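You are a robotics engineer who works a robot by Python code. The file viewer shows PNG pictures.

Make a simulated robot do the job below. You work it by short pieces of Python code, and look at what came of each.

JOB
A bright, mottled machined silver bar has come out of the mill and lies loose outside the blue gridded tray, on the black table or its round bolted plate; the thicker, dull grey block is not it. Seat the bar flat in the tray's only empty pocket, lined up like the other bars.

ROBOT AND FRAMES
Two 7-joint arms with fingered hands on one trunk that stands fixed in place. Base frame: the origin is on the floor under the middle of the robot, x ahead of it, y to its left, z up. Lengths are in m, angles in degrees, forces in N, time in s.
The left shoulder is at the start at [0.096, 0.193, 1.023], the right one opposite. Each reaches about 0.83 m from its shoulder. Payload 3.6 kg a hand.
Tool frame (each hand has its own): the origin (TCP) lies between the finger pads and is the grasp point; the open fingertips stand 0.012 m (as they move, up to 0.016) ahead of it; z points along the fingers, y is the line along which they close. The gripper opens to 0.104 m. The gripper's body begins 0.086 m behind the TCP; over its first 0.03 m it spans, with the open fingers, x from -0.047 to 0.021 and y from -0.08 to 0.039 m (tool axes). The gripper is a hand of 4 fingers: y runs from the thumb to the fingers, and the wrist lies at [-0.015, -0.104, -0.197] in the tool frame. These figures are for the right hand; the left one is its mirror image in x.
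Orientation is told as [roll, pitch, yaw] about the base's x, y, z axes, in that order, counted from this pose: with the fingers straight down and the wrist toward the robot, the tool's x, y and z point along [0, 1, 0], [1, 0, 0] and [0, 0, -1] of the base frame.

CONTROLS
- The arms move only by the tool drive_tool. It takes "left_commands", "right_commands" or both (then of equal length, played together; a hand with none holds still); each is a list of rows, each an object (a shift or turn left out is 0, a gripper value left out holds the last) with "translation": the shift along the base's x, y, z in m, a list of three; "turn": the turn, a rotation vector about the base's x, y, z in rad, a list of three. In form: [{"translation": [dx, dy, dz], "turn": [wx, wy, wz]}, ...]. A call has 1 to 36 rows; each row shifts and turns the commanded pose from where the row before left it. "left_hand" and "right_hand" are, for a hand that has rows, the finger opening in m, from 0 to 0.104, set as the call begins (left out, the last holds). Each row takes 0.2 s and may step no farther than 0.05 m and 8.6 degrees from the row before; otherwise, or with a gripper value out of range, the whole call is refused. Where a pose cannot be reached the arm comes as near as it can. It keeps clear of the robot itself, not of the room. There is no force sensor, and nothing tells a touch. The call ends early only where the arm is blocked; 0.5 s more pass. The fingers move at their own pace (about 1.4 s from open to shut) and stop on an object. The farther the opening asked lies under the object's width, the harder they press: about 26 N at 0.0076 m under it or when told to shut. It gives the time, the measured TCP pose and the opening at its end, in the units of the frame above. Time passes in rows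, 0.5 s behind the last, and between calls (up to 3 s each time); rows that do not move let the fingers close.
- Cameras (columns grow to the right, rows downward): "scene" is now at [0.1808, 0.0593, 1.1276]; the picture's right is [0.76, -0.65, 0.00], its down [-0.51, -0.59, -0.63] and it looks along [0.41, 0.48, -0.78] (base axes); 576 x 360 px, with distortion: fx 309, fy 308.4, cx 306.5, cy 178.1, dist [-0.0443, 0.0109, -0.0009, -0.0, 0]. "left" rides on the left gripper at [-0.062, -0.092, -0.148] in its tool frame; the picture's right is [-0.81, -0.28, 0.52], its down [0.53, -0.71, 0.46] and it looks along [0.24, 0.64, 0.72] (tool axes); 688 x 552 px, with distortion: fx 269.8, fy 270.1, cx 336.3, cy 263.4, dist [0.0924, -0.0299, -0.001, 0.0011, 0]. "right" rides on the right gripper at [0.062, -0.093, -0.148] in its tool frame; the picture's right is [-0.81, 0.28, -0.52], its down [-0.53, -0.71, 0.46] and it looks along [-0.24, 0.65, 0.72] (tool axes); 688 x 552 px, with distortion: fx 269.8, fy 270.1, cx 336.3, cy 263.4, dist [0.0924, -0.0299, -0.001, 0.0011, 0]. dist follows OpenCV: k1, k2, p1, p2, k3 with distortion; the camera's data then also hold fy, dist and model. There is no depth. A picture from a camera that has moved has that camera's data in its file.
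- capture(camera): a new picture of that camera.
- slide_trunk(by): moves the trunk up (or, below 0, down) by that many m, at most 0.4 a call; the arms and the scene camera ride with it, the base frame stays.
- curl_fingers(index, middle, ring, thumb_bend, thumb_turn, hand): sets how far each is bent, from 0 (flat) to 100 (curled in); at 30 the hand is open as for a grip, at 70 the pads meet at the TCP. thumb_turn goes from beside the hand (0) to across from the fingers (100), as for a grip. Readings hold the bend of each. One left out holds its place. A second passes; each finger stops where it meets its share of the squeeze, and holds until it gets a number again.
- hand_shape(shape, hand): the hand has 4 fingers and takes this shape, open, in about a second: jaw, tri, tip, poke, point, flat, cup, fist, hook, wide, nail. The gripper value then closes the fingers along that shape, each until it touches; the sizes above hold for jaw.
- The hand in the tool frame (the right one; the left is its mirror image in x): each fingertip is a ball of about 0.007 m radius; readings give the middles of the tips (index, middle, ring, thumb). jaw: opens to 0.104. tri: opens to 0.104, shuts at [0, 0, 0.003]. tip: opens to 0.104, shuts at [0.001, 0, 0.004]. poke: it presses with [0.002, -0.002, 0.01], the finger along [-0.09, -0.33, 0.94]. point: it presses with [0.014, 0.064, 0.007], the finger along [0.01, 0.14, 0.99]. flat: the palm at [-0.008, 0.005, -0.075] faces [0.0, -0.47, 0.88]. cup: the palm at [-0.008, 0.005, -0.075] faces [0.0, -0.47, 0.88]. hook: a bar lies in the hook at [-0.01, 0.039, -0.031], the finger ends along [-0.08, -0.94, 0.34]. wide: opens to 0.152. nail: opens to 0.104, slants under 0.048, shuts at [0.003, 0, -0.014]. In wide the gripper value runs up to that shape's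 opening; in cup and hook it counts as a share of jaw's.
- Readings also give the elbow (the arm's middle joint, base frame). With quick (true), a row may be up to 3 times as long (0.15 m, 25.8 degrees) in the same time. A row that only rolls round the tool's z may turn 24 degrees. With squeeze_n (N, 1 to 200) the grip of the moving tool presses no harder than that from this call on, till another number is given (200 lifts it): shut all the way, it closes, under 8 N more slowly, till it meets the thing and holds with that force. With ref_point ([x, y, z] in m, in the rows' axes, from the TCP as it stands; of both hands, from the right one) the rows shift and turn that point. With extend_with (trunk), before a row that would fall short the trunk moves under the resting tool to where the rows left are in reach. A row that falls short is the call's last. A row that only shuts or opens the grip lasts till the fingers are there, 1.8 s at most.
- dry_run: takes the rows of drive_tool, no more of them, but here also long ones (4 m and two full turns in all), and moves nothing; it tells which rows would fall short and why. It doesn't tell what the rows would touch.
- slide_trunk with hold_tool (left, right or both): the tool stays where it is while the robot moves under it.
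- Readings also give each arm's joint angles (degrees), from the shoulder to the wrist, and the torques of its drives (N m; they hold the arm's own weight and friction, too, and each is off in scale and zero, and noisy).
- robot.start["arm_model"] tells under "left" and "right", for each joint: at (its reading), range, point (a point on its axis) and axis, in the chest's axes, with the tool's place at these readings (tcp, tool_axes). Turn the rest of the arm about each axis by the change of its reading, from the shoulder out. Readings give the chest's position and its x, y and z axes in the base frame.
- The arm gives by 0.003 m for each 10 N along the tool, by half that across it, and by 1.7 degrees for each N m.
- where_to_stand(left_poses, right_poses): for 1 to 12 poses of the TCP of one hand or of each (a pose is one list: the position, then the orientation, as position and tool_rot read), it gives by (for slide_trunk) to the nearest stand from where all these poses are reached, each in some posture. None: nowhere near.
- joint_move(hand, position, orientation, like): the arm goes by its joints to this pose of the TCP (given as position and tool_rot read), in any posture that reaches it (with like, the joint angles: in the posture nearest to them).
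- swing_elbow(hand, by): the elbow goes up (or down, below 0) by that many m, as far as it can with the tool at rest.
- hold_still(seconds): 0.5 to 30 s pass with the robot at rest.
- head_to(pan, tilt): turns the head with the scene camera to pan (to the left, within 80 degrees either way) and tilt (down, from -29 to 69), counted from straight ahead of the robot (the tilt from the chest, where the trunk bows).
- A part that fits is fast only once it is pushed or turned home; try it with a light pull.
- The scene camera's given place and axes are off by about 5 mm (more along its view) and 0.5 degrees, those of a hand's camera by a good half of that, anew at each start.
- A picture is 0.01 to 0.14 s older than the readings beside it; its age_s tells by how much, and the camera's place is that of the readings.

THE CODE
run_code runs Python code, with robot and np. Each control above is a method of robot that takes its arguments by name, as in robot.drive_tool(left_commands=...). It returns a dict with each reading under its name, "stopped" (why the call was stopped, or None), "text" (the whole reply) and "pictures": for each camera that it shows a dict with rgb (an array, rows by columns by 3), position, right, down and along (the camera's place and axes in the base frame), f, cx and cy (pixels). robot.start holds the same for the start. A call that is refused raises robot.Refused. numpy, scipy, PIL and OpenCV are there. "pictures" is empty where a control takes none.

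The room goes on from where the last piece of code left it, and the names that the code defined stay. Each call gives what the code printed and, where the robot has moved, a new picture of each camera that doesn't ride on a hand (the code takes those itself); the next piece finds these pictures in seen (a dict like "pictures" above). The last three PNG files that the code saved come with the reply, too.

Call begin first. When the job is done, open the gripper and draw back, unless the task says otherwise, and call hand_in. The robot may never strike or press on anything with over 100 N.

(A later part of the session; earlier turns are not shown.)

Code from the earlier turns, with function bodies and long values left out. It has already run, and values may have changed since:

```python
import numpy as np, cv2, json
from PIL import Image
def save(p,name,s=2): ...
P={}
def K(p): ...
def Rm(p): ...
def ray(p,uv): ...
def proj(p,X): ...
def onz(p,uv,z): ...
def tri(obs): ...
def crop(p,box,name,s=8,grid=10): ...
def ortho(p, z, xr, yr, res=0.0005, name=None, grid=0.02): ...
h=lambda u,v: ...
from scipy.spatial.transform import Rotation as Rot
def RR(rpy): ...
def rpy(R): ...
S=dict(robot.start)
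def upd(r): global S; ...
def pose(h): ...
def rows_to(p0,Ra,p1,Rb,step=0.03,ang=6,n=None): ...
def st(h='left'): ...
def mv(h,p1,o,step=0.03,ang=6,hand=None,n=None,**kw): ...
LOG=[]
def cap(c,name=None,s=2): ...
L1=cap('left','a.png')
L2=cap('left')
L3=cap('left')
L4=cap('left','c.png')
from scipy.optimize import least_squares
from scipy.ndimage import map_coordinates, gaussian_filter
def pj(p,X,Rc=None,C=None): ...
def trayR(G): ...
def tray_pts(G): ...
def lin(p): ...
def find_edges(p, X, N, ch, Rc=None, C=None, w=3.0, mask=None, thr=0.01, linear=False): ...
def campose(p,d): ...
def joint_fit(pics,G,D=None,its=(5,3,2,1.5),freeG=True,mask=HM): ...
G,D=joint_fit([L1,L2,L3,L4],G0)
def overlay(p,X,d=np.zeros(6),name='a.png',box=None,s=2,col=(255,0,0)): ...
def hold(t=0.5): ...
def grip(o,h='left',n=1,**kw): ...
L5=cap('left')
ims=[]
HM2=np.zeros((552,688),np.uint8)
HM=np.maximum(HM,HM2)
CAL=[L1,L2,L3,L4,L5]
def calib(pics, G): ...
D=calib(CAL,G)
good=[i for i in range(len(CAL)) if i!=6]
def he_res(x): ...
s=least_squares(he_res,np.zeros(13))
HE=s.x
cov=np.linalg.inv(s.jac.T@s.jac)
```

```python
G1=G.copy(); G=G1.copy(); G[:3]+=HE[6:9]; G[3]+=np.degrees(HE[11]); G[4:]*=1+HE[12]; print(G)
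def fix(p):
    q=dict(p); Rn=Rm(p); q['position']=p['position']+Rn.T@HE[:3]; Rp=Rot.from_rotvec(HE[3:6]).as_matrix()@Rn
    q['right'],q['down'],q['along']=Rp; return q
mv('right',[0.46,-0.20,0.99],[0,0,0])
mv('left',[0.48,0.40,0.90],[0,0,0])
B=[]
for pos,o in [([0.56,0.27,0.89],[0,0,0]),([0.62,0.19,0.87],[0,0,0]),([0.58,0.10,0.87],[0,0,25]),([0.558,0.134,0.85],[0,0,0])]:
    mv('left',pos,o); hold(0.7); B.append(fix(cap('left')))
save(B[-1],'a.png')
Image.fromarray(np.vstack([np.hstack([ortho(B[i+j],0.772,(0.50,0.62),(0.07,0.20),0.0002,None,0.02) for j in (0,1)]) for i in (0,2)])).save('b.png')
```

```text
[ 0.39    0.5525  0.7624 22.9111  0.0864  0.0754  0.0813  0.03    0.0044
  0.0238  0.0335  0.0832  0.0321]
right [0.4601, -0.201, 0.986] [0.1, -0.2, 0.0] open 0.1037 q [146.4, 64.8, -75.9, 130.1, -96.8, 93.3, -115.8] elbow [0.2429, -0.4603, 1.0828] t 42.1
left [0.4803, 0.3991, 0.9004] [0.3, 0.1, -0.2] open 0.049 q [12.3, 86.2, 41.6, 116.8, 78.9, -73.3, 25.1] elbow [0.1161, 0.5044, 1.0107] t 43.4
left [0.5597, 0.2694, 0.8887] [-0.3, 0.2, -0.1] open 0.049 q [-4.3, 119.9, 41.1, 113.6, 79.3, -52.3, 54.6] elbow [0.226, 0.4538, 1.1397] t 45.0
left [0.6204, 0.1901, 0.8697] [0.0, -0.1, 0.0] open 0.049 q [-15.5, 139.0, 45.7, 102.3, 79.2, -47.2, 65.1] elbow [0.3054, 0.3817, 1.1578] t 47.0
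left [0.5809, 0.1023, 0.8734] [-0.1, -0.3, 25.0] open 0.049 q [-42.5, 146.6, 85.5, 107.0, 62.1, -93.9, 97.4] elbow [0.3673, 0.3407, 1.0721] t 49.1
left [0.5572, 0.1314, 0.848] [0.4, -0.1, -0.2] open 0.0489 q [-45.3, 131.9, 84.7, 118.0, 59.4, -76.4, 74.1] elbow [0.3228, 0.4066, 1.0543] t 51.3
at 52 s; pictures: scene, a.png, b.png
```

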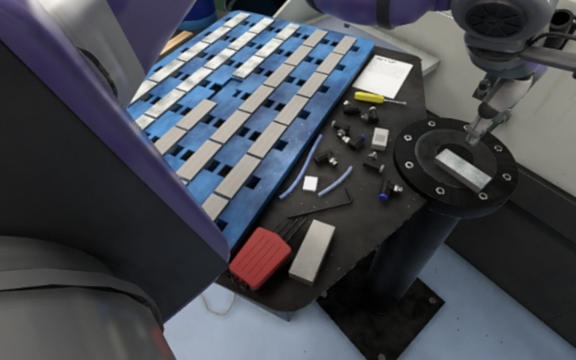

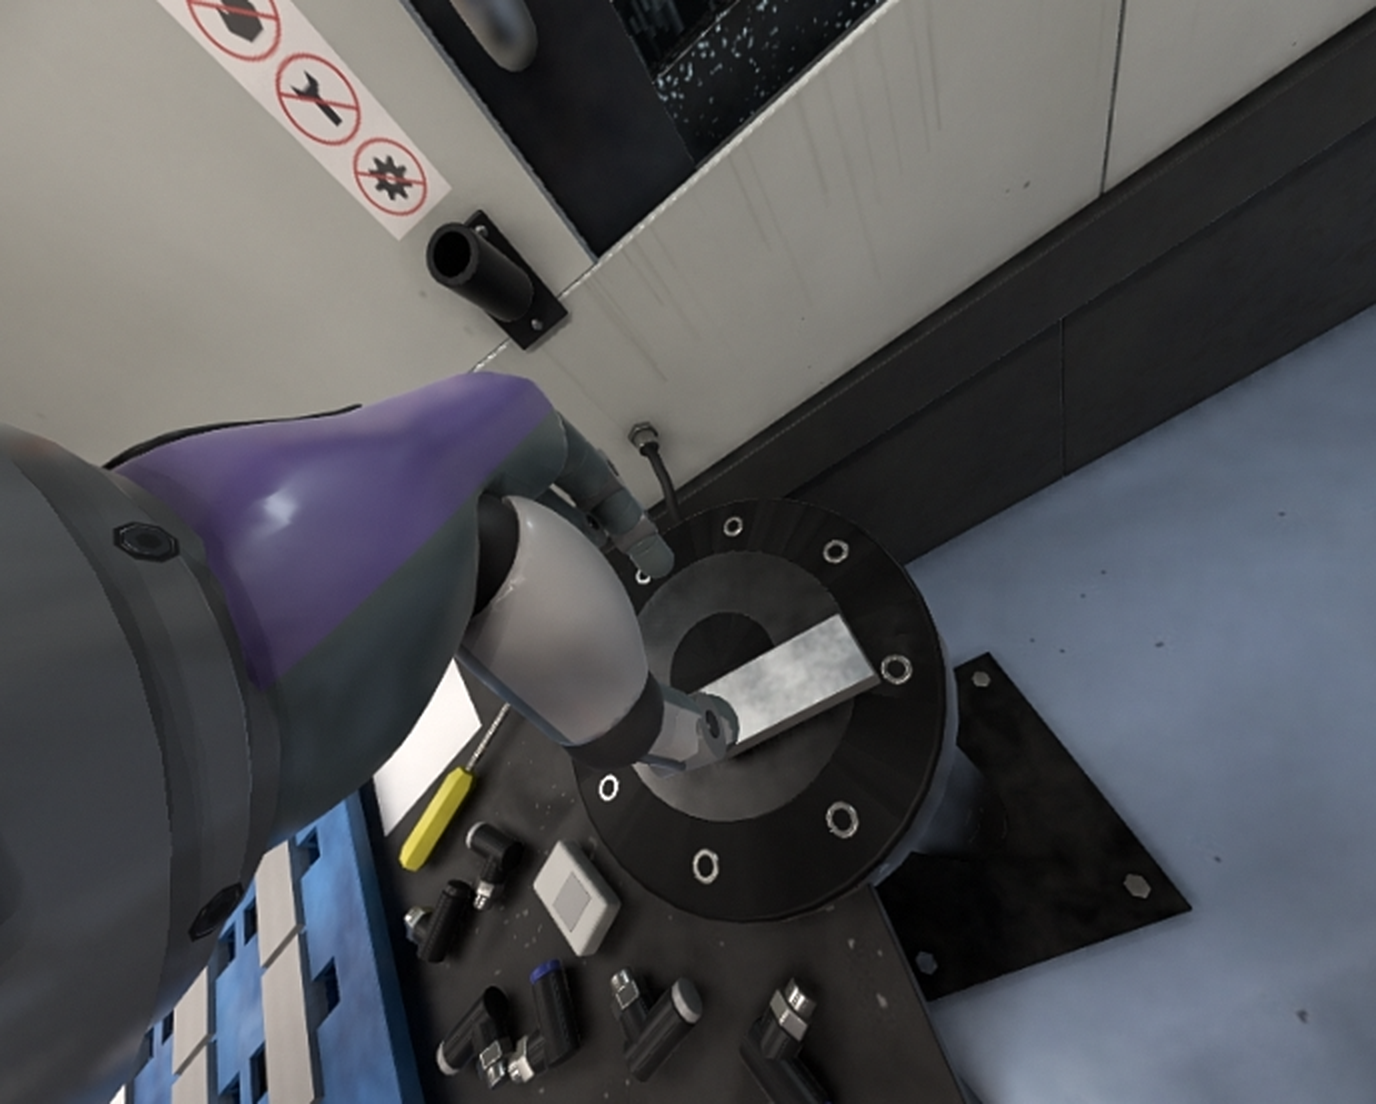

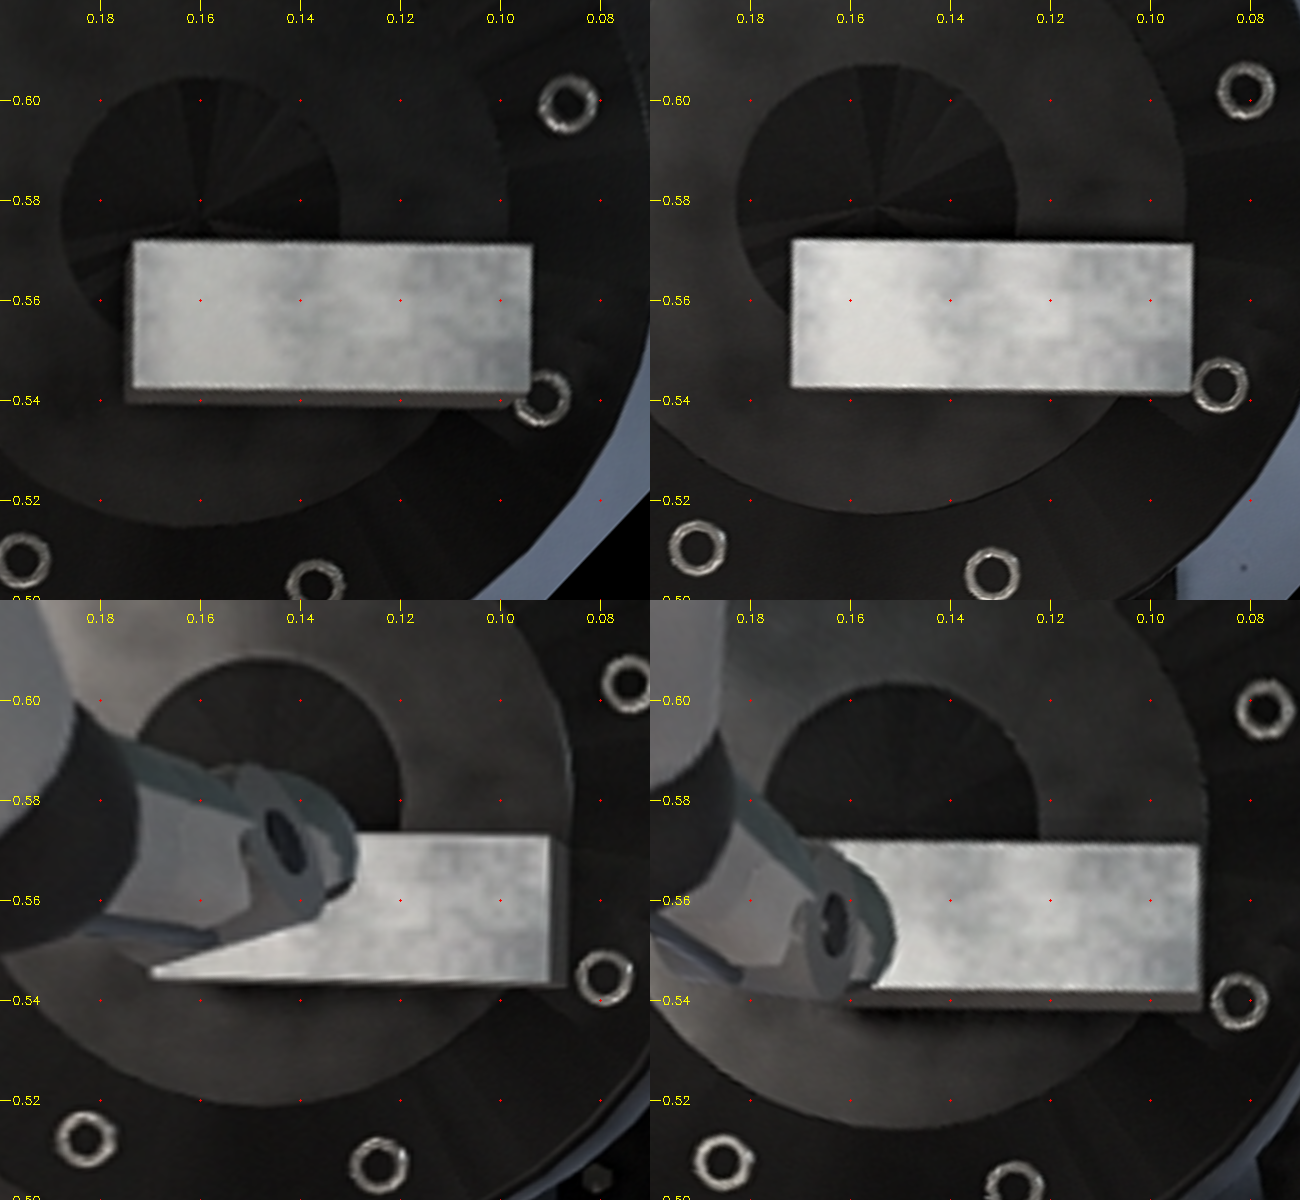

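```python
BL,BW=G[6],G[7]
def bar_pts(c,R,L=None,W=None,n=30):
    L=BL if L is None else L; W=BW if W is None else W
    X=[];N=[]
    for s in (-1,1):
        for t in np.linspace(-.47,.47,n): X.append([t*L,s*W/2,0]);N.append([0,s,0])
        for t in np.linspace(-.4,.4,10): X.append([s*L/2,t*W,0]);N.append([s,0,0])
    return np.array(X)@R.T+c,np.array(N,float)@R.T
Rz=lambda a:Rot.from_euler('z',a,degrees=True).as_matrix()
PB=[fix(P['left']),fix(L4)]+B
def fit_bar(pics,x0):
    x=np.r_[x0,np.zeros(6*len(pics))]
    for w in (5,3,1.5):
        X,N=bar_pts(x[:3],Rz(x[3]),x[4],x[5]); E=[find_edges(p,X,N,np.ones(len(X),int),*campose(p,d),w=w,mask=HM,thr=0.06) for p,d in zip(pics,x[6:].reshape(-1,6))]
        def f(x):
            X,N=bar_pts(x[:3],Rz(x[3]),x[4],x[5]); r=[[(x[4]-BL)/0.0003,(x[5]-BW)/0.0003]]
            for p,d,(o,n,ok,gs) in zip(pics,x[6:].reshape(-1,6),E):
                r.append(((pj(p,X[ok],*campose(p,d))-o[ok])*n[ok]).sum(1)/0.3); r.append(d/np.array([.0008]*3+[.002]*3))
            return np.concatenate(r)
        s=least_squares(f,x,loss='soft_l1',x_scale=np.r_[[.001]*3,.1,[.001]*(len(x)-4)]); x=s.x
    print([int(e[2].sum()) for e in E],np.median(abs(s.fun))*.3); return x[:6],x[6:].reshape(-1,6)
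xb,Db=fit_bar(PB,[0.557,0.1315,0.769,89.3,BL,BW]); print(xb);print(Db)
# side face profile -> thickness
import matplotlib; matplotlib.use('Agg'); import matplotlib.pyplot as plt
plt.figure(figsize=(10,6))
for i in (0,2,5):
    p=PB[i]; dz=np.arange(-0.003,0.018,0.0001); pr=[]
    for d_ in dz:
        X=np.array([[t,BW/2,-d_] for t in np.linspace(-0.03,0.005,20)])@Rz(xb[3]).T+xb[:3]
        uv=pj(p,X,*campose(p,Db[i])); pr.append(map_coordinates(p['rgb'][...,0].astype(float),[uv[:,1],uv[:,0]],order=3).mean())
    plt.plot(dz*1000,pr,label=str(i))
plt.legend();plt.grid();plt.savefig('a.png')
```

```text
[80, 70, 80, 80, 26, 47] 0.0843535513694313
[ 0.5584  0.1317  0.7674 89.3079  0.0812  0.03  ]
[[ 0.0003 -0.0001 -0.0001 -0.0002  0.0006  0.0001]
 [ 0.0003  0.0002 -0.0002  0.001  -0.0002  0.002 ]
 [-0.0002 -0.      0.0009 -0.0009  0.0002 -0.0004]
 [ 0.0007  0.     -0.0006 -0.0001 -0.0009  0.0002]
 [-0.0007 -0.0004  0.0001 -0.0007  0.0009  0.0004]
 [-0.0004  0.0002  0.0001  0.0003  0.0003  0.0001]]
Traceback (most recent call last):
  File "code12", line 25, in <module>
    import matplotlib; matplotlib.use('Agg'); import matplotlib.pyplot as plt
    ^^^^^^^^^^^^^^^^^
ModuleNotFoundError: No module named 'matplotlib'
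at 52 s; pictures: none, as the robot has not moved
```

```python
for i in (0,2,5):
    p=PB[i]; dz=np.arange(-0.002,0.018,0.001); pr=[]
    for d_ in dz:
        X=np.array([[t,BW/2,-d_] for t in np.linspace(-0.025,0.005,20)])@Rz(xb[3]).T+xb[:3]
        uv=pj(p,X,*campose(p,Db[i])); pr.append(map_coordinates(p['rgb'][...,0].astype(float),[uv[:,1],uv[:,0]],order=3).mean())
    print(i,[(int(round(a*1000)),int(b)) for a,b in zip(dz,pr)])
# bolt heights
for xy in [(0.5405,0.0825),(0.600,0.078),(0.505,0.129),(0.509,0.188)]:
    obs=[]
    for i in range(len(PB)):
        p=PB[i]; Rc,C=campose(p,Db[i]); q=dict(p,position=C,right=Rc[0],down=Rc[1],along=Rc[2])
        X=np.array([xy[0]+0.002,xy[1]+0.001,0.757]); 
        u,v=pj(q,X)[0]; u=int(u);v=int(v)
        if not(15<u<670 and 15<v<530) or HM[v,u]: continue
        rad=int(0.011/np.linalg.norm(X-C)*270*1.2)+1
        w=p['rgb'][v-rad:v+rad+1,u-rad:u+rad+1].mean(2)>70
        n,lab,stt,cen=cv2.connectedComponentsWithStats(w.astype(np.uint8))
        if n<2: continue
        k=1+np.argmin(np.linalg.norm(cen[1:]-rad,axis=1)); obs.append((q,(u-rad+stt[k,0]+stt[k,2]/2-.5,v-rad+stt[k,1]+stt[k,3]/2-.5)))
    print(tri(obs))
```

```text
0 [(-2, 161), (-1, 147), (0, 117), (1, 83), (2, 63), (3, 58), (4, 60), (5, 62), (6, 61), (7, 60), (8, 60), (9, 60), (10, 58), (11, 50), (12, 37), (13, 22), (14, 14), (15, 12), (16, 14), (17, 16)]
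2 [(-2, 155), (-1, 138), (0, 108), (1, 79), (2, 62), (3, 55), (4, 55), (5, 57), (6, 57), (7, 57), (8, 57), (9, 57), (10, 56), (11, 50), (12, 40), (13, 29), (14, 21), (15, 17), (16, 16), (17, 17)]
5 [(-2, 189), (-1, 166), (0, 126), (1, 87), (2, 65), (3, 60), (4, 62), (5, 64), (6, 64), (7, 64), (8, 64), (9, 65), (10, 63), (11, 57), (12, 44), (13, 29), (14, 19), (15, 15), (16, 16), (17, 18)]
(array([0.5453, 0.0836, 0.7555]), [0.0003, 0.0037, 0.0013, 0.0006, 0.0008, 0.0009])
(array([0.6062, 0.0773, 0.7557]), [0.0008, 0.005, 0.0014, 0.0011, 0.0012, 0.0011])
(array([0.505 , 0.1315, 0.7545]), [0.0, 0.0008, 0.0004, 0.0007, 0.0003, 0.0006])
(array([0.5104, 0.1941, 0.7549]), [0.0002, 0.001, 0.0006, 0.0002, 0.0001])
at 52 s; pictures: none, as the robot has not moved
```

```python
mv('left',[0.5584,0.1317,0.795],[0,0,-0.7],step=0.015); hold(0.7); st()
def cam_in_tool(p):
    Rt=RR(p['left_tool_rot']); return Rt.T@(p['position']-np.array(p['left_position'])),Rm(p)@Rt
cs=[cam_in_tool(fix(p)) for p in LOG if p['cam']=='left']
CT=np.mean([c[0] for c in cs],0); RT=Rot.from_matrix([c[1] for c in cs]).mean().as_matrix(); print(CT,np.std([c[0] for c in cs],0)); print(RT)
def toolcam(p): return dict(p,position=CT,right=RT[0],down=RT[1],along=RT[2])
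def fit_bar_flat(p,x0,mask):
    x=np.array(x0,float)
    for w in (6,3,1.5):
        X,N=bar_pts(x[:3],Rz(x[3])); o,n,ok,gs=find_edges(p,X,N,np.ones(len(X),int),w=w,mask=mask,thr=0.06)
        f=lambda x:np.r_[((pj(p,bar_pts(x[:3],Rz(x[3]))[0][ok])-o[ok])*n[ok]).sum(1)/0.3,(x[2]-x0[2])/0.0005]
        s=least_squares(f,x,loss='soft_l1',x_scale=[.001]*3+[.1]); x=s.x
    print(ok.sum(),np.median(abs(s.fun))*.3); return x
p=fix(cap('left')); x=fit_bar_flat(p,xb[:4],HM); print(x)
tips=np.array(S['left_fingertips'])[[0,3]]@pose('left')[1].T+pose('left')[0]
overlay(p,np.vstack([bar_pts(x[:3],Rz(x[3]))[0],tips]),name='a.png',box=(270,240,470,420),s=6)
sc=cap('scene'); crop(sc,(410,100,530,210),'b.png',8)
```

```text
left [0.5585, 0.1316, 0.7944] [0.0, 0.4, -0.6] open 0.0489 q [-47.7, 132.3, 77.9, 117.5, 53.3, -70.3, 78.0] elbow [0.3276, 0.4028, 1.0377] t 53.2
left [0.5586, 0.1317, 0.7945] [0.0, 0.4, -0.7] open 0.0489 q [-47.7, 132.3, 77.9, 117.4, 53.3, -70.3, 77.9] elbow [0.3276, 0.4028, 1.0377] t 53.9
[-0.0595 -0.0927 -0.1498] [0.0007 0.0011 0.001 ]
[[-0.8117 -0.2797  0.5128]
 [ 0.5333 -0.7129  0.4553]
 [ 0.2383  0.643   0.7278]]
0 2.9034021120644127e-05
[ 0.3999  0.1327  0.7674 89.1019]
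at 54 s; pictures: scene, a.png, b.png
```

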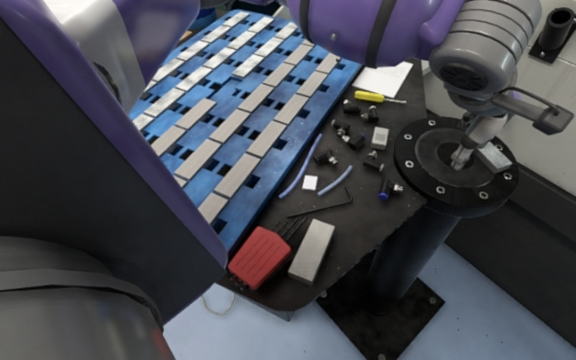

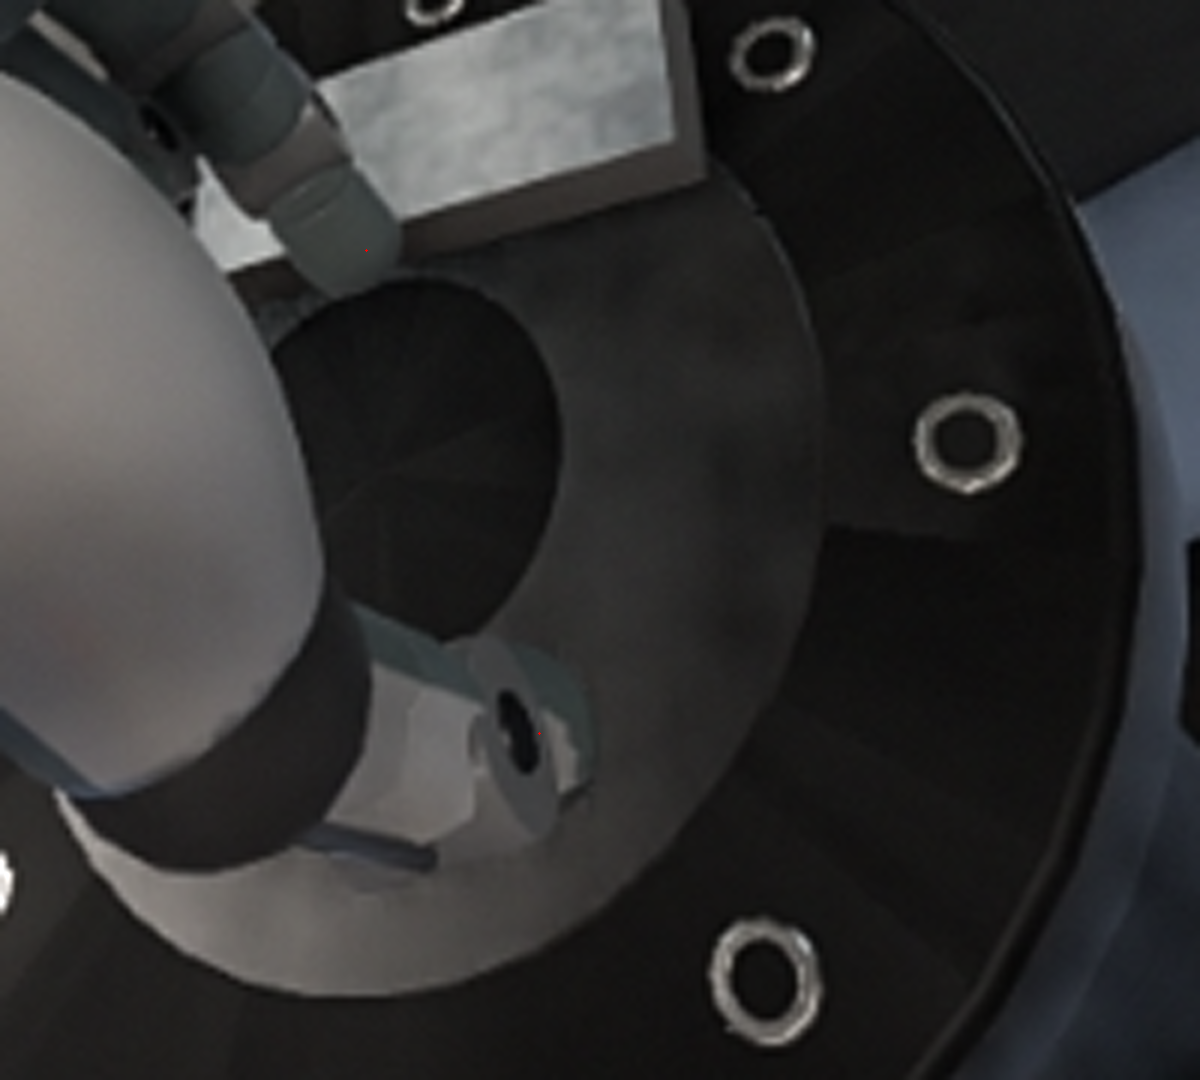

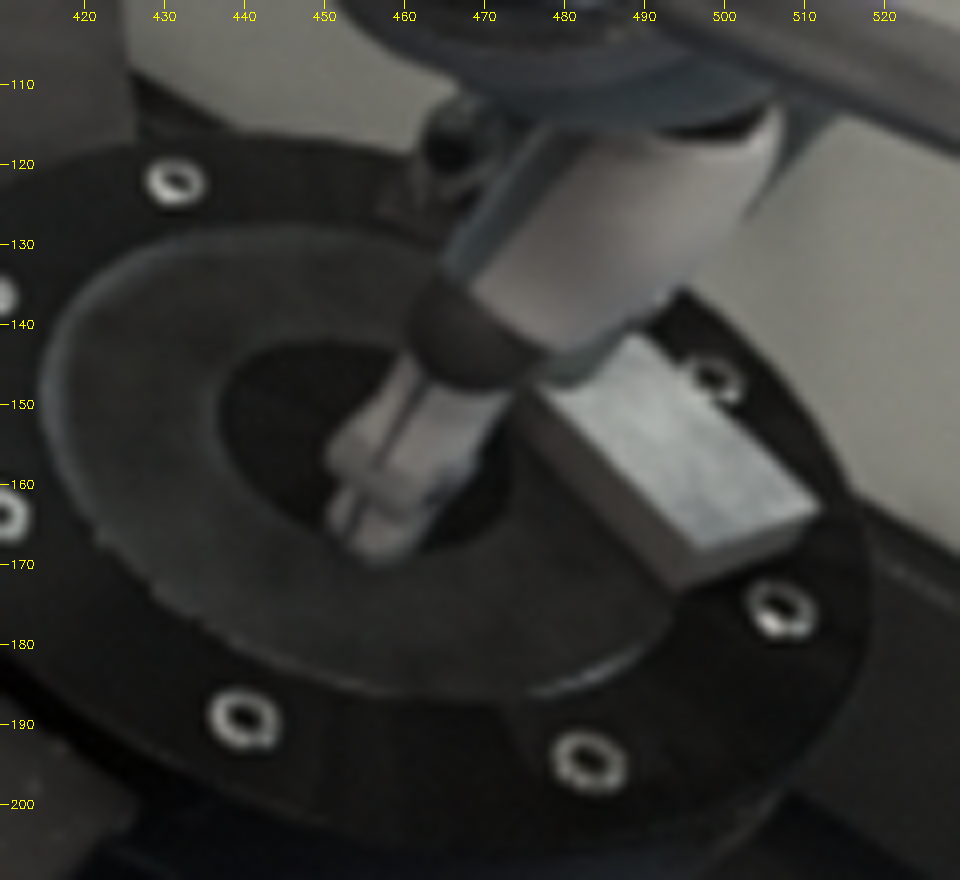

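```python
pa=p
mv('left',[0.5584,0.1317,0.86],[0,0,-0.7],step=0.02); hold(0.7)
p1=fix(cap('left','c.png')); hold(3); p2=fix(cap('left'))
Image.fromarray(np.hstack([ortho(q,0.7674,(0.48,0.69),(0.05,0.22),0.0003,None,0.02) for q in (pa,p1,p2)])).save('a.png')
```

```text
left [0.5592, 0.132, 0.8627] [0.1, -0.4, -0.7] open 0.0489 q [-39.3, 132.0, 80.6, 117.5, 62.9, -74.0, 74.0] elbow [0.3199, 0.405, 1.0693] t 55.0
at 59 s; pictures: scene, c.png, a.png
```

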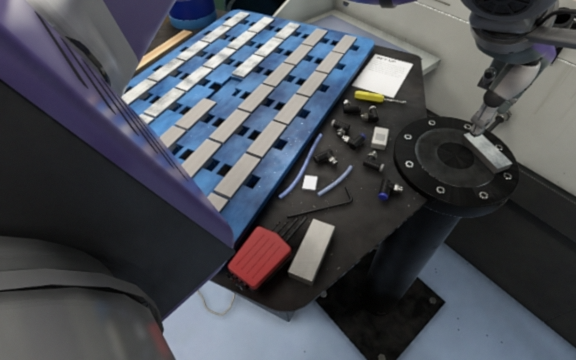

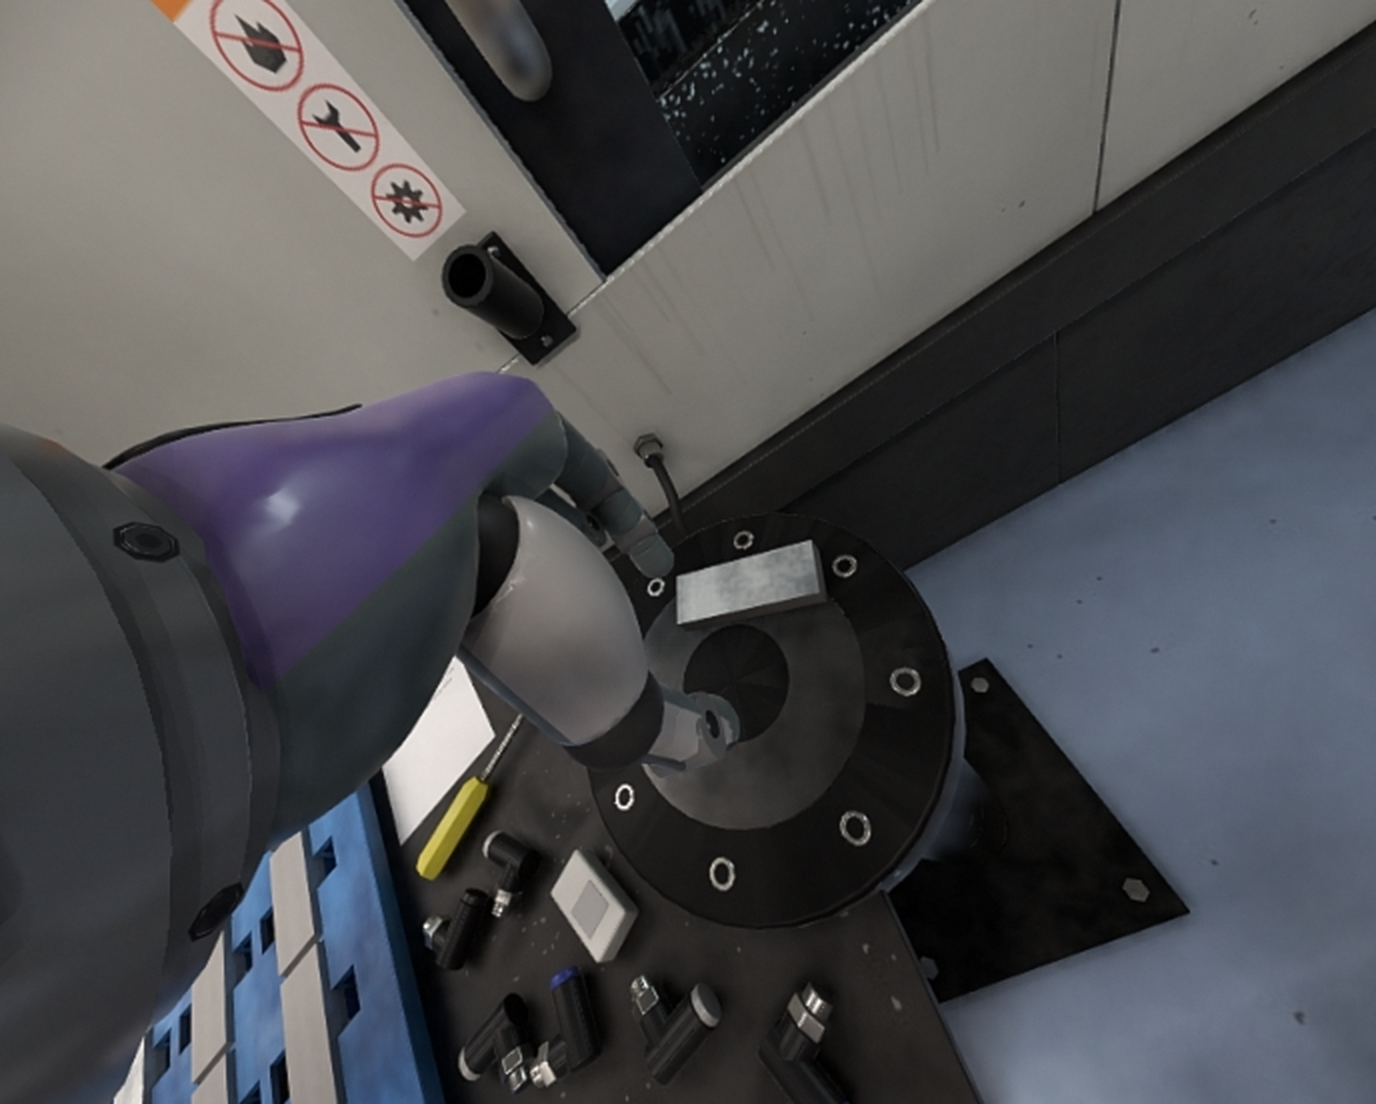

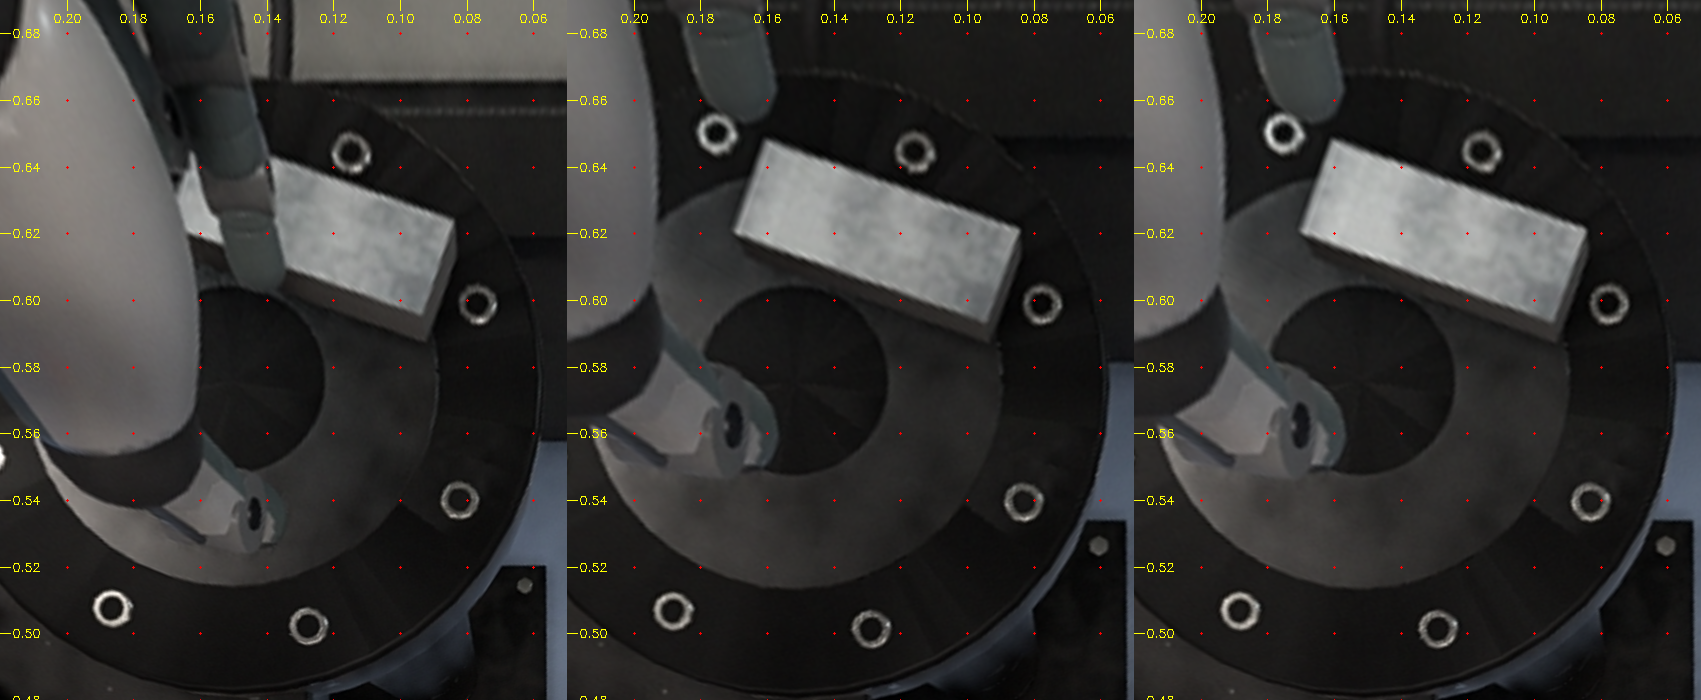

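```python
print('holder',tri([(fix(P['right']),h(577,241)),(fix(P['left']),h(793,84)),(p1,h(467,274))]))
mv('left',[0.64,0.16,0.865],[0,0,-19.5]); hold(0.7); p3=fix(cap('left','a.png'))
xb,Db=fit_bar([p1,p3],[0.621,0.127,0.7674,70.5,BL,BW]); print(xb,Db)
x=fit_bar_flat(p3,[xb[0],xb[1],0.7674,xb[3]],HM);print(x)
p_,R_=pose('left')
print(robot.dry_run(left_commands=rows_to(p_,R_,[x[0],x[1],0.84],RR([0,0,x[3]-90]),n=2)+[{'translation':[0,0,-0.037]}]*2)['text'])
```

```text
holder (array([0.8605, 0.1759, 0.8913]), [0.0027, 0.0004, 0.0026])
left [0.6384, 0.1607, 0.8649] [-0.1, 0.3, -19.7] open 0.0489 q [-42.1, 133.2, 81.8, 94.1, 78.7, -57.1, 32.8] elbow [0.3276, 0.3995, 1.0628] t 60.0
[50, 80] 0.016251085845499377
[ 0.6224  0.1272  0.7678 70.5234  0.0813  0.03  ] [[ 0.0006 -0.0003  0.0006 -0.0003 -0.0021 -0.0004]
 [-0.0006  0.0003 -0.0006  0.0005  0.0015  0.0001]]
80 0.008611008561591992
[ 0.6233  0.1268  0.7686 70.5104]
every row is in reach
left fingertips at the last pose, as now bent (base frame): [[0.653, 0.115, 0.762], [0.622, 0.136, 0.813], [0.625, 0.152, 0.821], [0.592, 0.137, 0.763]]
at 61 s; pictures: scene, a.png
```

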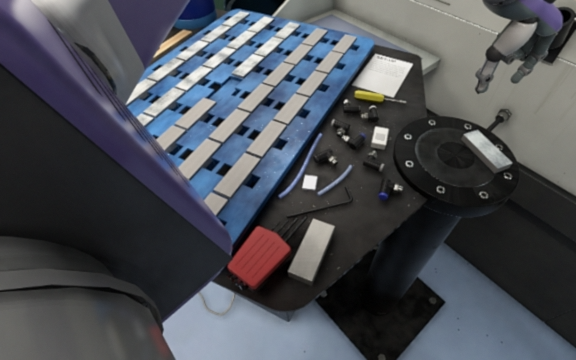

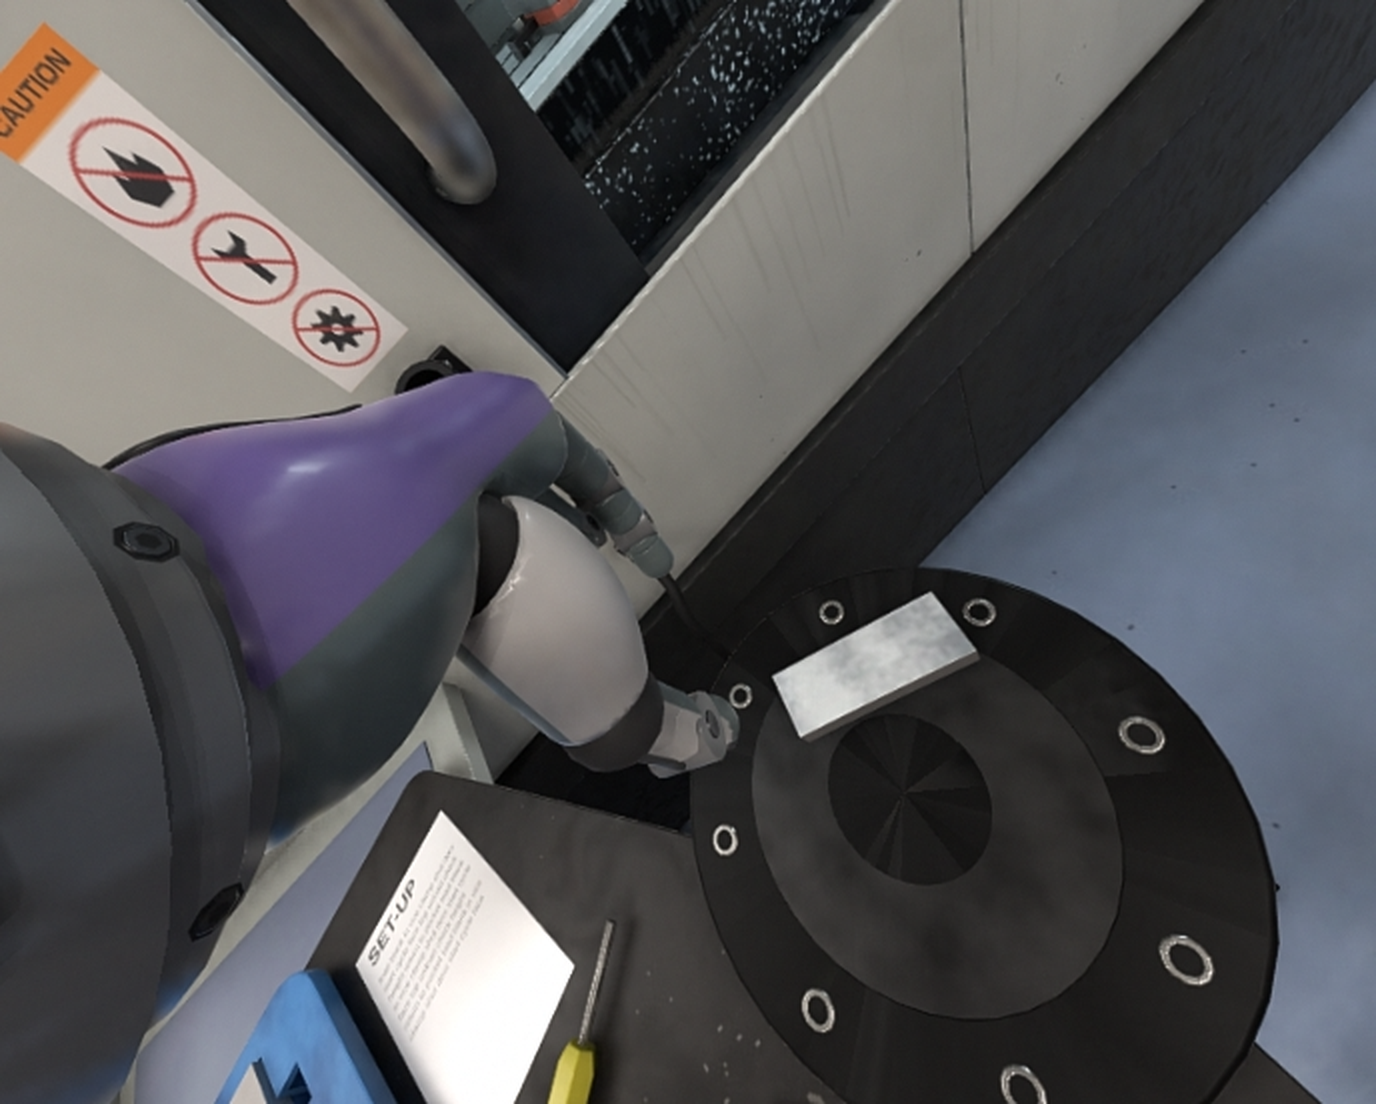

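```python
mv('left',[0.6225,0.1271,0.84],[0,0,-19.5],step=0.015)
mv('left',[0.6225,0.1271,0.795],[0,0,-19.5],step=0.01); hold(0.7); st()
p=fix(cap('left'))
HM3=np.zeros((552,688),np.uint8)
cv2.fillPoly(HM3,[(np.array([(0,410),(100,440),(200,410),(480,355),(560,380),(690,540),(690,590),(645,600),(665,675),(730,680),(755,720),(745,770),(660,800),(570,780),(470,680),(400,790),(290,860),(230,980),(130,1104),(0,1104)])/2).astype(np.int32)],1)
x=fit_bar_flat(p,[xb[0],xb[1],0.7676,xb[3]],HM3); print(x, S['left_position'],S['left_tool_rot'])
tips=np.array(S['left_fingertips'])[[0,3]]@pose('left')[1].T+pose('left')[0]
overlay(p,np.vstack([bar_pts(x[:3],Rz(x[3]))[0],tips]),name='a.png',box=(270,240,470,420),s=6)
```

```text
left [0.6214, 0.1264, 0.8386] [-0.1, 0.1, -19.4] open 0.0489 q [-45.2, 135.4, 81.6, 99.4, 71.2, -57.2, 42.6] elbow [0.3349, 0.3905, 1.0523] t 61.8
left [0.6223, 0.1261, 0.7942] [0.2, 0.1, -19.7] open 0.0489 q [-48.8, 135.9, 78.6, 98.9, 66.3, -52.6, 45.0] elbow [0.3415, 0.3879, 1.0358] t 63.3
left [0.6238, 0.1261, 0.7969] [0.2, 0.1, -19.7] open 0.0489 q [-48.7, 135.9, 78.6, 99.0, 66.3, -52.6, 45.0] elbow [0.3407, 0.389, 1.0354] t 64.0
48 0.011447607514299584
[ 0.6238  0.1266  0.7684 70.5168] [0.6238, 0.1261, 0.7969] [0.2, 0.1, -19.7]
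at 64 s; pictures: scene, a.png
```

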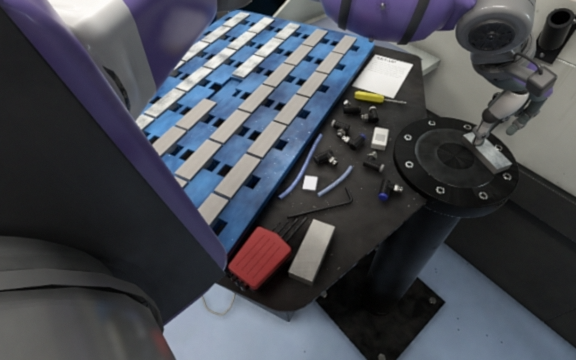

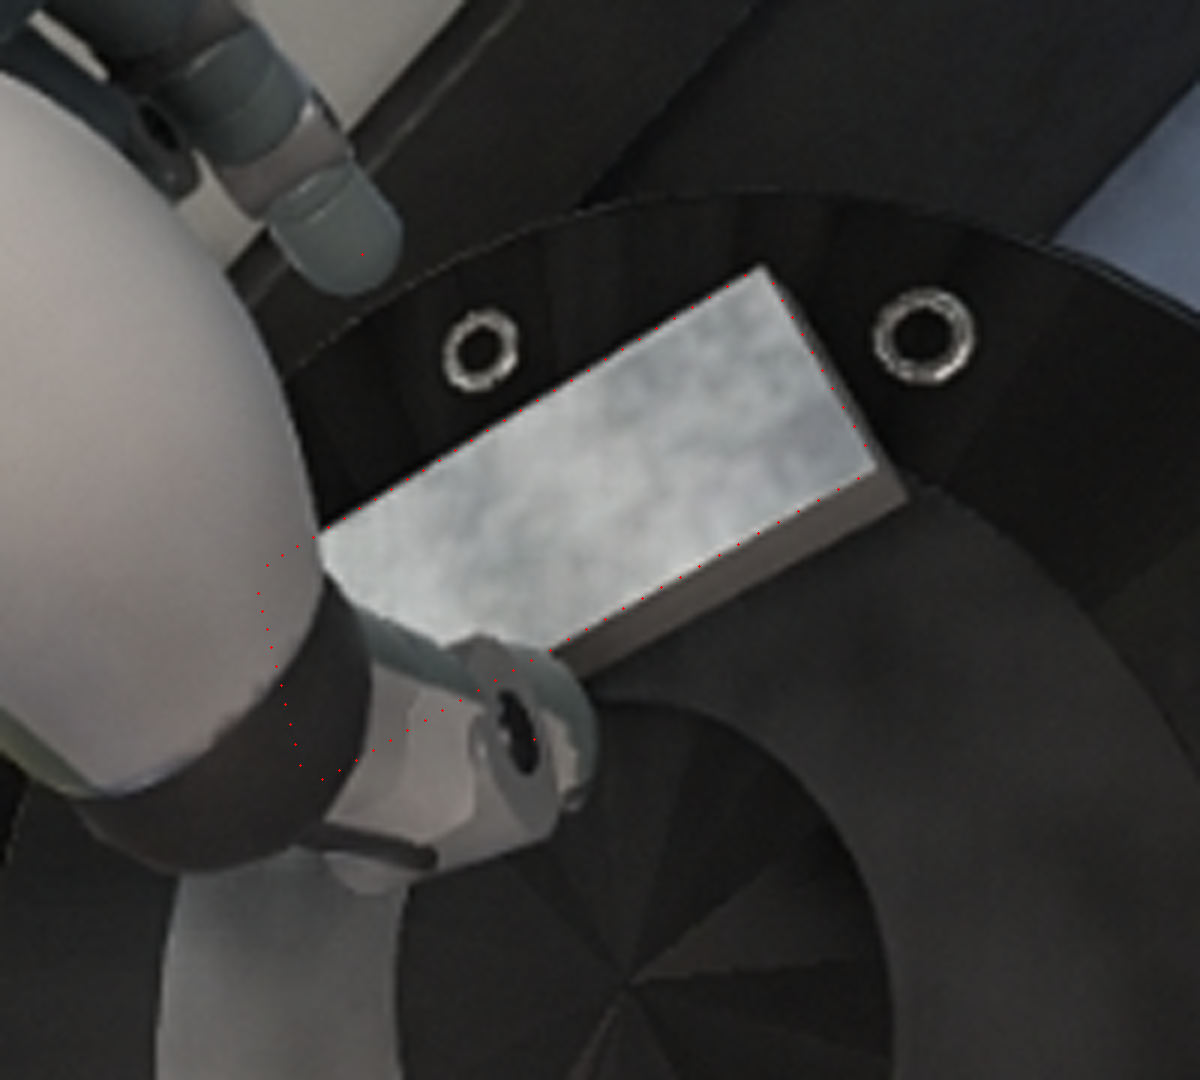

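```python
RB0=np.diag([1,-1,-1.])  # bar frame (x long, z up) in tool frame
def fit_bar_tool(p,x0,mask,sig=(0.05,0.05,0.05,0.2,0.2,0.2),ws=(6,3,1.5),ch=0,thr=0.05,extra=None):
    q=toolcam(p); x=np.array(x0,float); x0=np.array(x0,float)
    bp=lambda x:bar_pts(x[:3],Rot.from_rotvec(x[3:]).as_matrix()@RB0)
    for w in ws:
        X,N=bp(x); o,n,ok,gs=find_edges(q,X,N,np.full(len(X),ch),w=w,mask=mask,thr=thr)
        f=lambda x:np.r_[((pj(q,bp(x)[0][ok])-o[ok])*n[ok]).sum(1)/0.15,(x-x0)/np.array(sig)]
        s=least_squares(f,x,loss='soft_l1',x_scale=[.001]*3+[.01]*3); x=s.x
    sd=np.sqrt(np.diag(np.linalg.inv(s.jac.T@s.jac)))
    print('bar in tool mm',x[:3]*1000,'deg',np.degrees(x[3:]),'n',ok.sum(),'res',round(np.median(abs(s.fun))*.15,3),'sd',np.round(sd[:3]*1000,2),np.round(np.degrees(sd[3:]),2)); return x
def show_bar(p,x,name='a.png',box=(260,240,460,420),s=6):
    overlay(toolcam(p),bar_pts(x[:3],Rot.from_rotvec(x[3:]).as_matrix()@RB0)[0],name=name,box=box,s=s)
xt=fit_bar_tool(p,[0,0,0.028,0,0,0],HM3,sig=(.01,.01,.01,.004,.004,.1))
def rel(d,w=(0,0,0),n=1,h='left',**kw):
    r=upd(robot.drive_tool(**{h+'_commands':[{'translation':(np.array(d)/n).tolist(),'turn':(np.array(w)/n).tolist()}]*n},**kw)); st(h); return r
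R_=pose('left')[1]
d=R_@np.array([xt[0],xt[1],0]); rel([d[0],d[1],-(xt[2]-0.005)],n=5); hold(0.5)
p=cap('left'); xt=fit_bar_tool(p,[0,0,0.005,0,0,0],HM3,sig=(.01,.01,.01,.004,.004,.1)); show_bar(p,xt); st(); print(S['left_joint torques'],S['left_fingertips'])
```

```text
bar in tool mm [ 0.9482 -0.6108 28.5568] deg [-0.0039 -0.0205 -0.4196] n 48 res 0.009 sd [0.06 0.24 0.46] [0.23 0.21 0.13]
left [0.622, 0.1284, 0.7729] [0.2, 0.1, -19.7] open 0.0489 q [-52.9, 135.9, 79.4, 98.2, 62.8, -51.2, 45.7] elbow [0.3428, 0.387, 1.0208] t 65.2
bar in tool mm [-0.1427  0.3     4.7192] deg [-0.0164 -0.0032 -0.3239] n 43 res 0.015 sd [0.07 0.26 0.44] [0.23 0.21 0.15]
left [0.622, 0.1283, 0.7729] [0.2, 0.1, -19.7] open 0.0489 q [-52.9, 135.9, 79.4, 98.2, 62.8, -51.2, 45.7] elbow [0.3428, 0.387, 1.0208] t 65.7
[13.75, 0.91, 8.9, 1.21, -0.46, 0.37, 0.1] [[0.0009, 0.0321, 0.0045], [0.009, -0.0044, -0.0471], [0.0243, -0.0067, -0.0548], [0.0, -0.0334, 0.0032]]
at 66 s; pictures: scene, a.png
```

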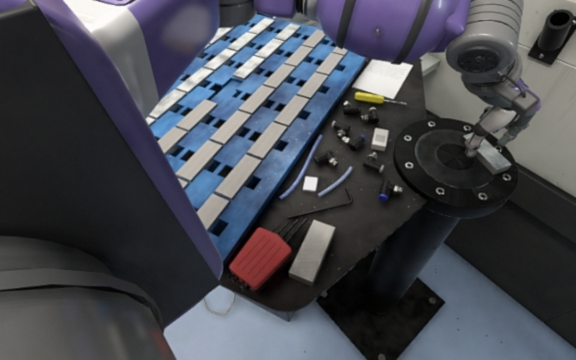

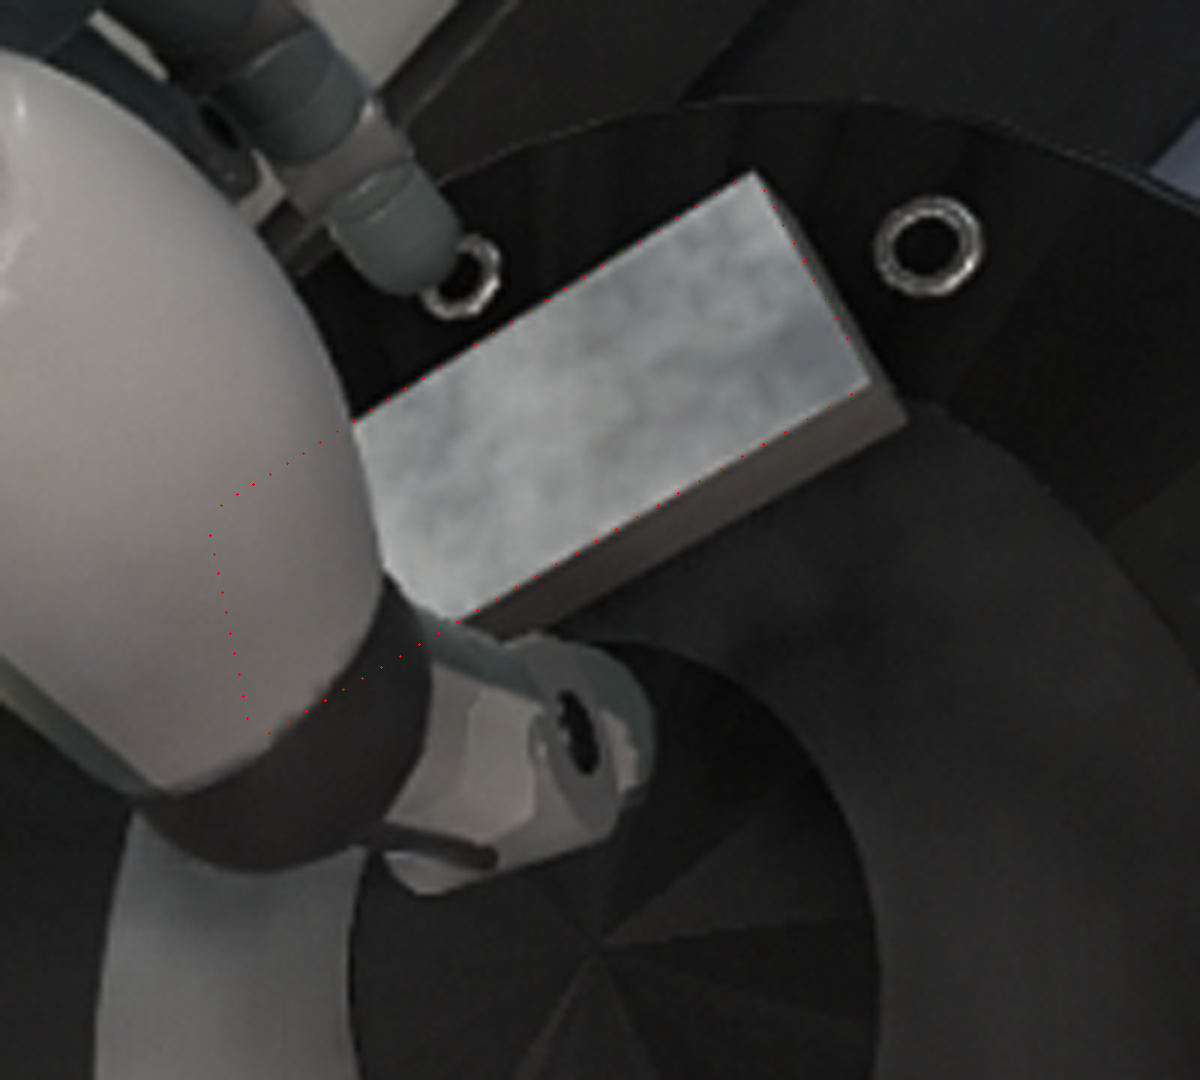

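```python
for dz in (0.003,0.0023):
    rel([0,0,-dz],n=2); hold(0.5); p=cap('left'); xt=fit_bar_tool(p,xt-np.array([0,0,dz,0,0,0]),HM3,sig=(.01,.01,.01,.001,.001,.1)); print(S['left_joint torques'],S['left_fingertips'])
if abs(xt[0])<0.003 and abs(xt[1])<0.003:
    grip(0.0,n=3,squeeze_n=15); hold(0.7)
    p=cap('left'); xg=fit_bar_tool(p,xt,HM2*0+HM3,sig=(.01,.01,.01,.01,.01,.1)); show_bar(p,xg); st(); print(S['left_joint torques'],S['left_fingertips'])
```

```text
left [0.6223, 0.1279, 0.7703] [0.2, 0.0, -19.7] open 0.0489 q [-49.9, 136.3, 75.4, 98.4, 63.6, -49.1, 47.2] elbow [0.3383, 0.3894, 1.031] t 66.5
bar in tool mm [-0.3887  0.3503  1.7793] deg [-0.0173 -0.0014 -0.3503] n 42 res 0.015 sd [0.05 0.15 0.25] [0.06 0.06 0.09]
[13.44, 2.08, 8.56, 1.01, -0.43, 0.31, 0.09] [[0.0009, 0.0321, 0.0045], [0.009, -0.0044, -0.0471], [0.0243, -0.0067, -0.0548], [0.0, -0.0334, 0.0032]]
left [0.6224, 0.1274, 0.7665] [0.2, 0.1, -19.7] open 0.0489 q [-50.2, 136.4, 75.3, 98.3, 63.3, -48.9, 47.3] elbow [0.3388, 0.3877, 1.0287] t 67.8
bar in tool mm [-0.3829  0.386  -0.4448] deg [-0.0179 -0.0021 -0.2601] n 40 res 0.007 sd [0.05 0.15 0.26] [0.06 0.06 0.1 ]
[13.82, 1.36, 8.71, 1.17, -0.44, 0.36, 0.13] [[0.0009, 0.0321, 0.0045], [0.009, -0.0044, -0.0471], [0.0243, -0.0067, -0.0548], [0.0, -0.0334, 0.0032]]
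open 0.0251 tip bend [60.0, 98.0, 100.0, 60.0, 100.0] tips [[0.0006, 0.0186, 0.0038], [0.0086, -0.0044, -0.0553], [0.0257, -0.007, -0.0628], [-0.0001, -0.0204, 0.0022]]
bar in tool mm [-0.294   0.1427 -0.4064] deg [-0.0911 -0.0259 -0.7901] n 36 res 0.028 sd [0.13 0.61 1.  ] [0.57 0.39 0.23]
left [0.6224, 0.1273, 0.7663] [0.2, 0.1, -19.7] open 0.0252 q [-50.2, 136.4, 75.3, 98.3, 63.3, -48.8, 47.3] elbow [0.3388, 0.3877, 1.0287] t 71.2
[13.87, 1.7, 8.83, 0.75, -0.46, 0.39, 0.08] [[0.0006, 0.0186, 0.0038], [0.0079, -0.0027, -0.0587], [0.025, -0.0049, -0.0657], [-0.0001, -0.0204, 0.0022]]
at 71 s; pictures: scene, a.png
```

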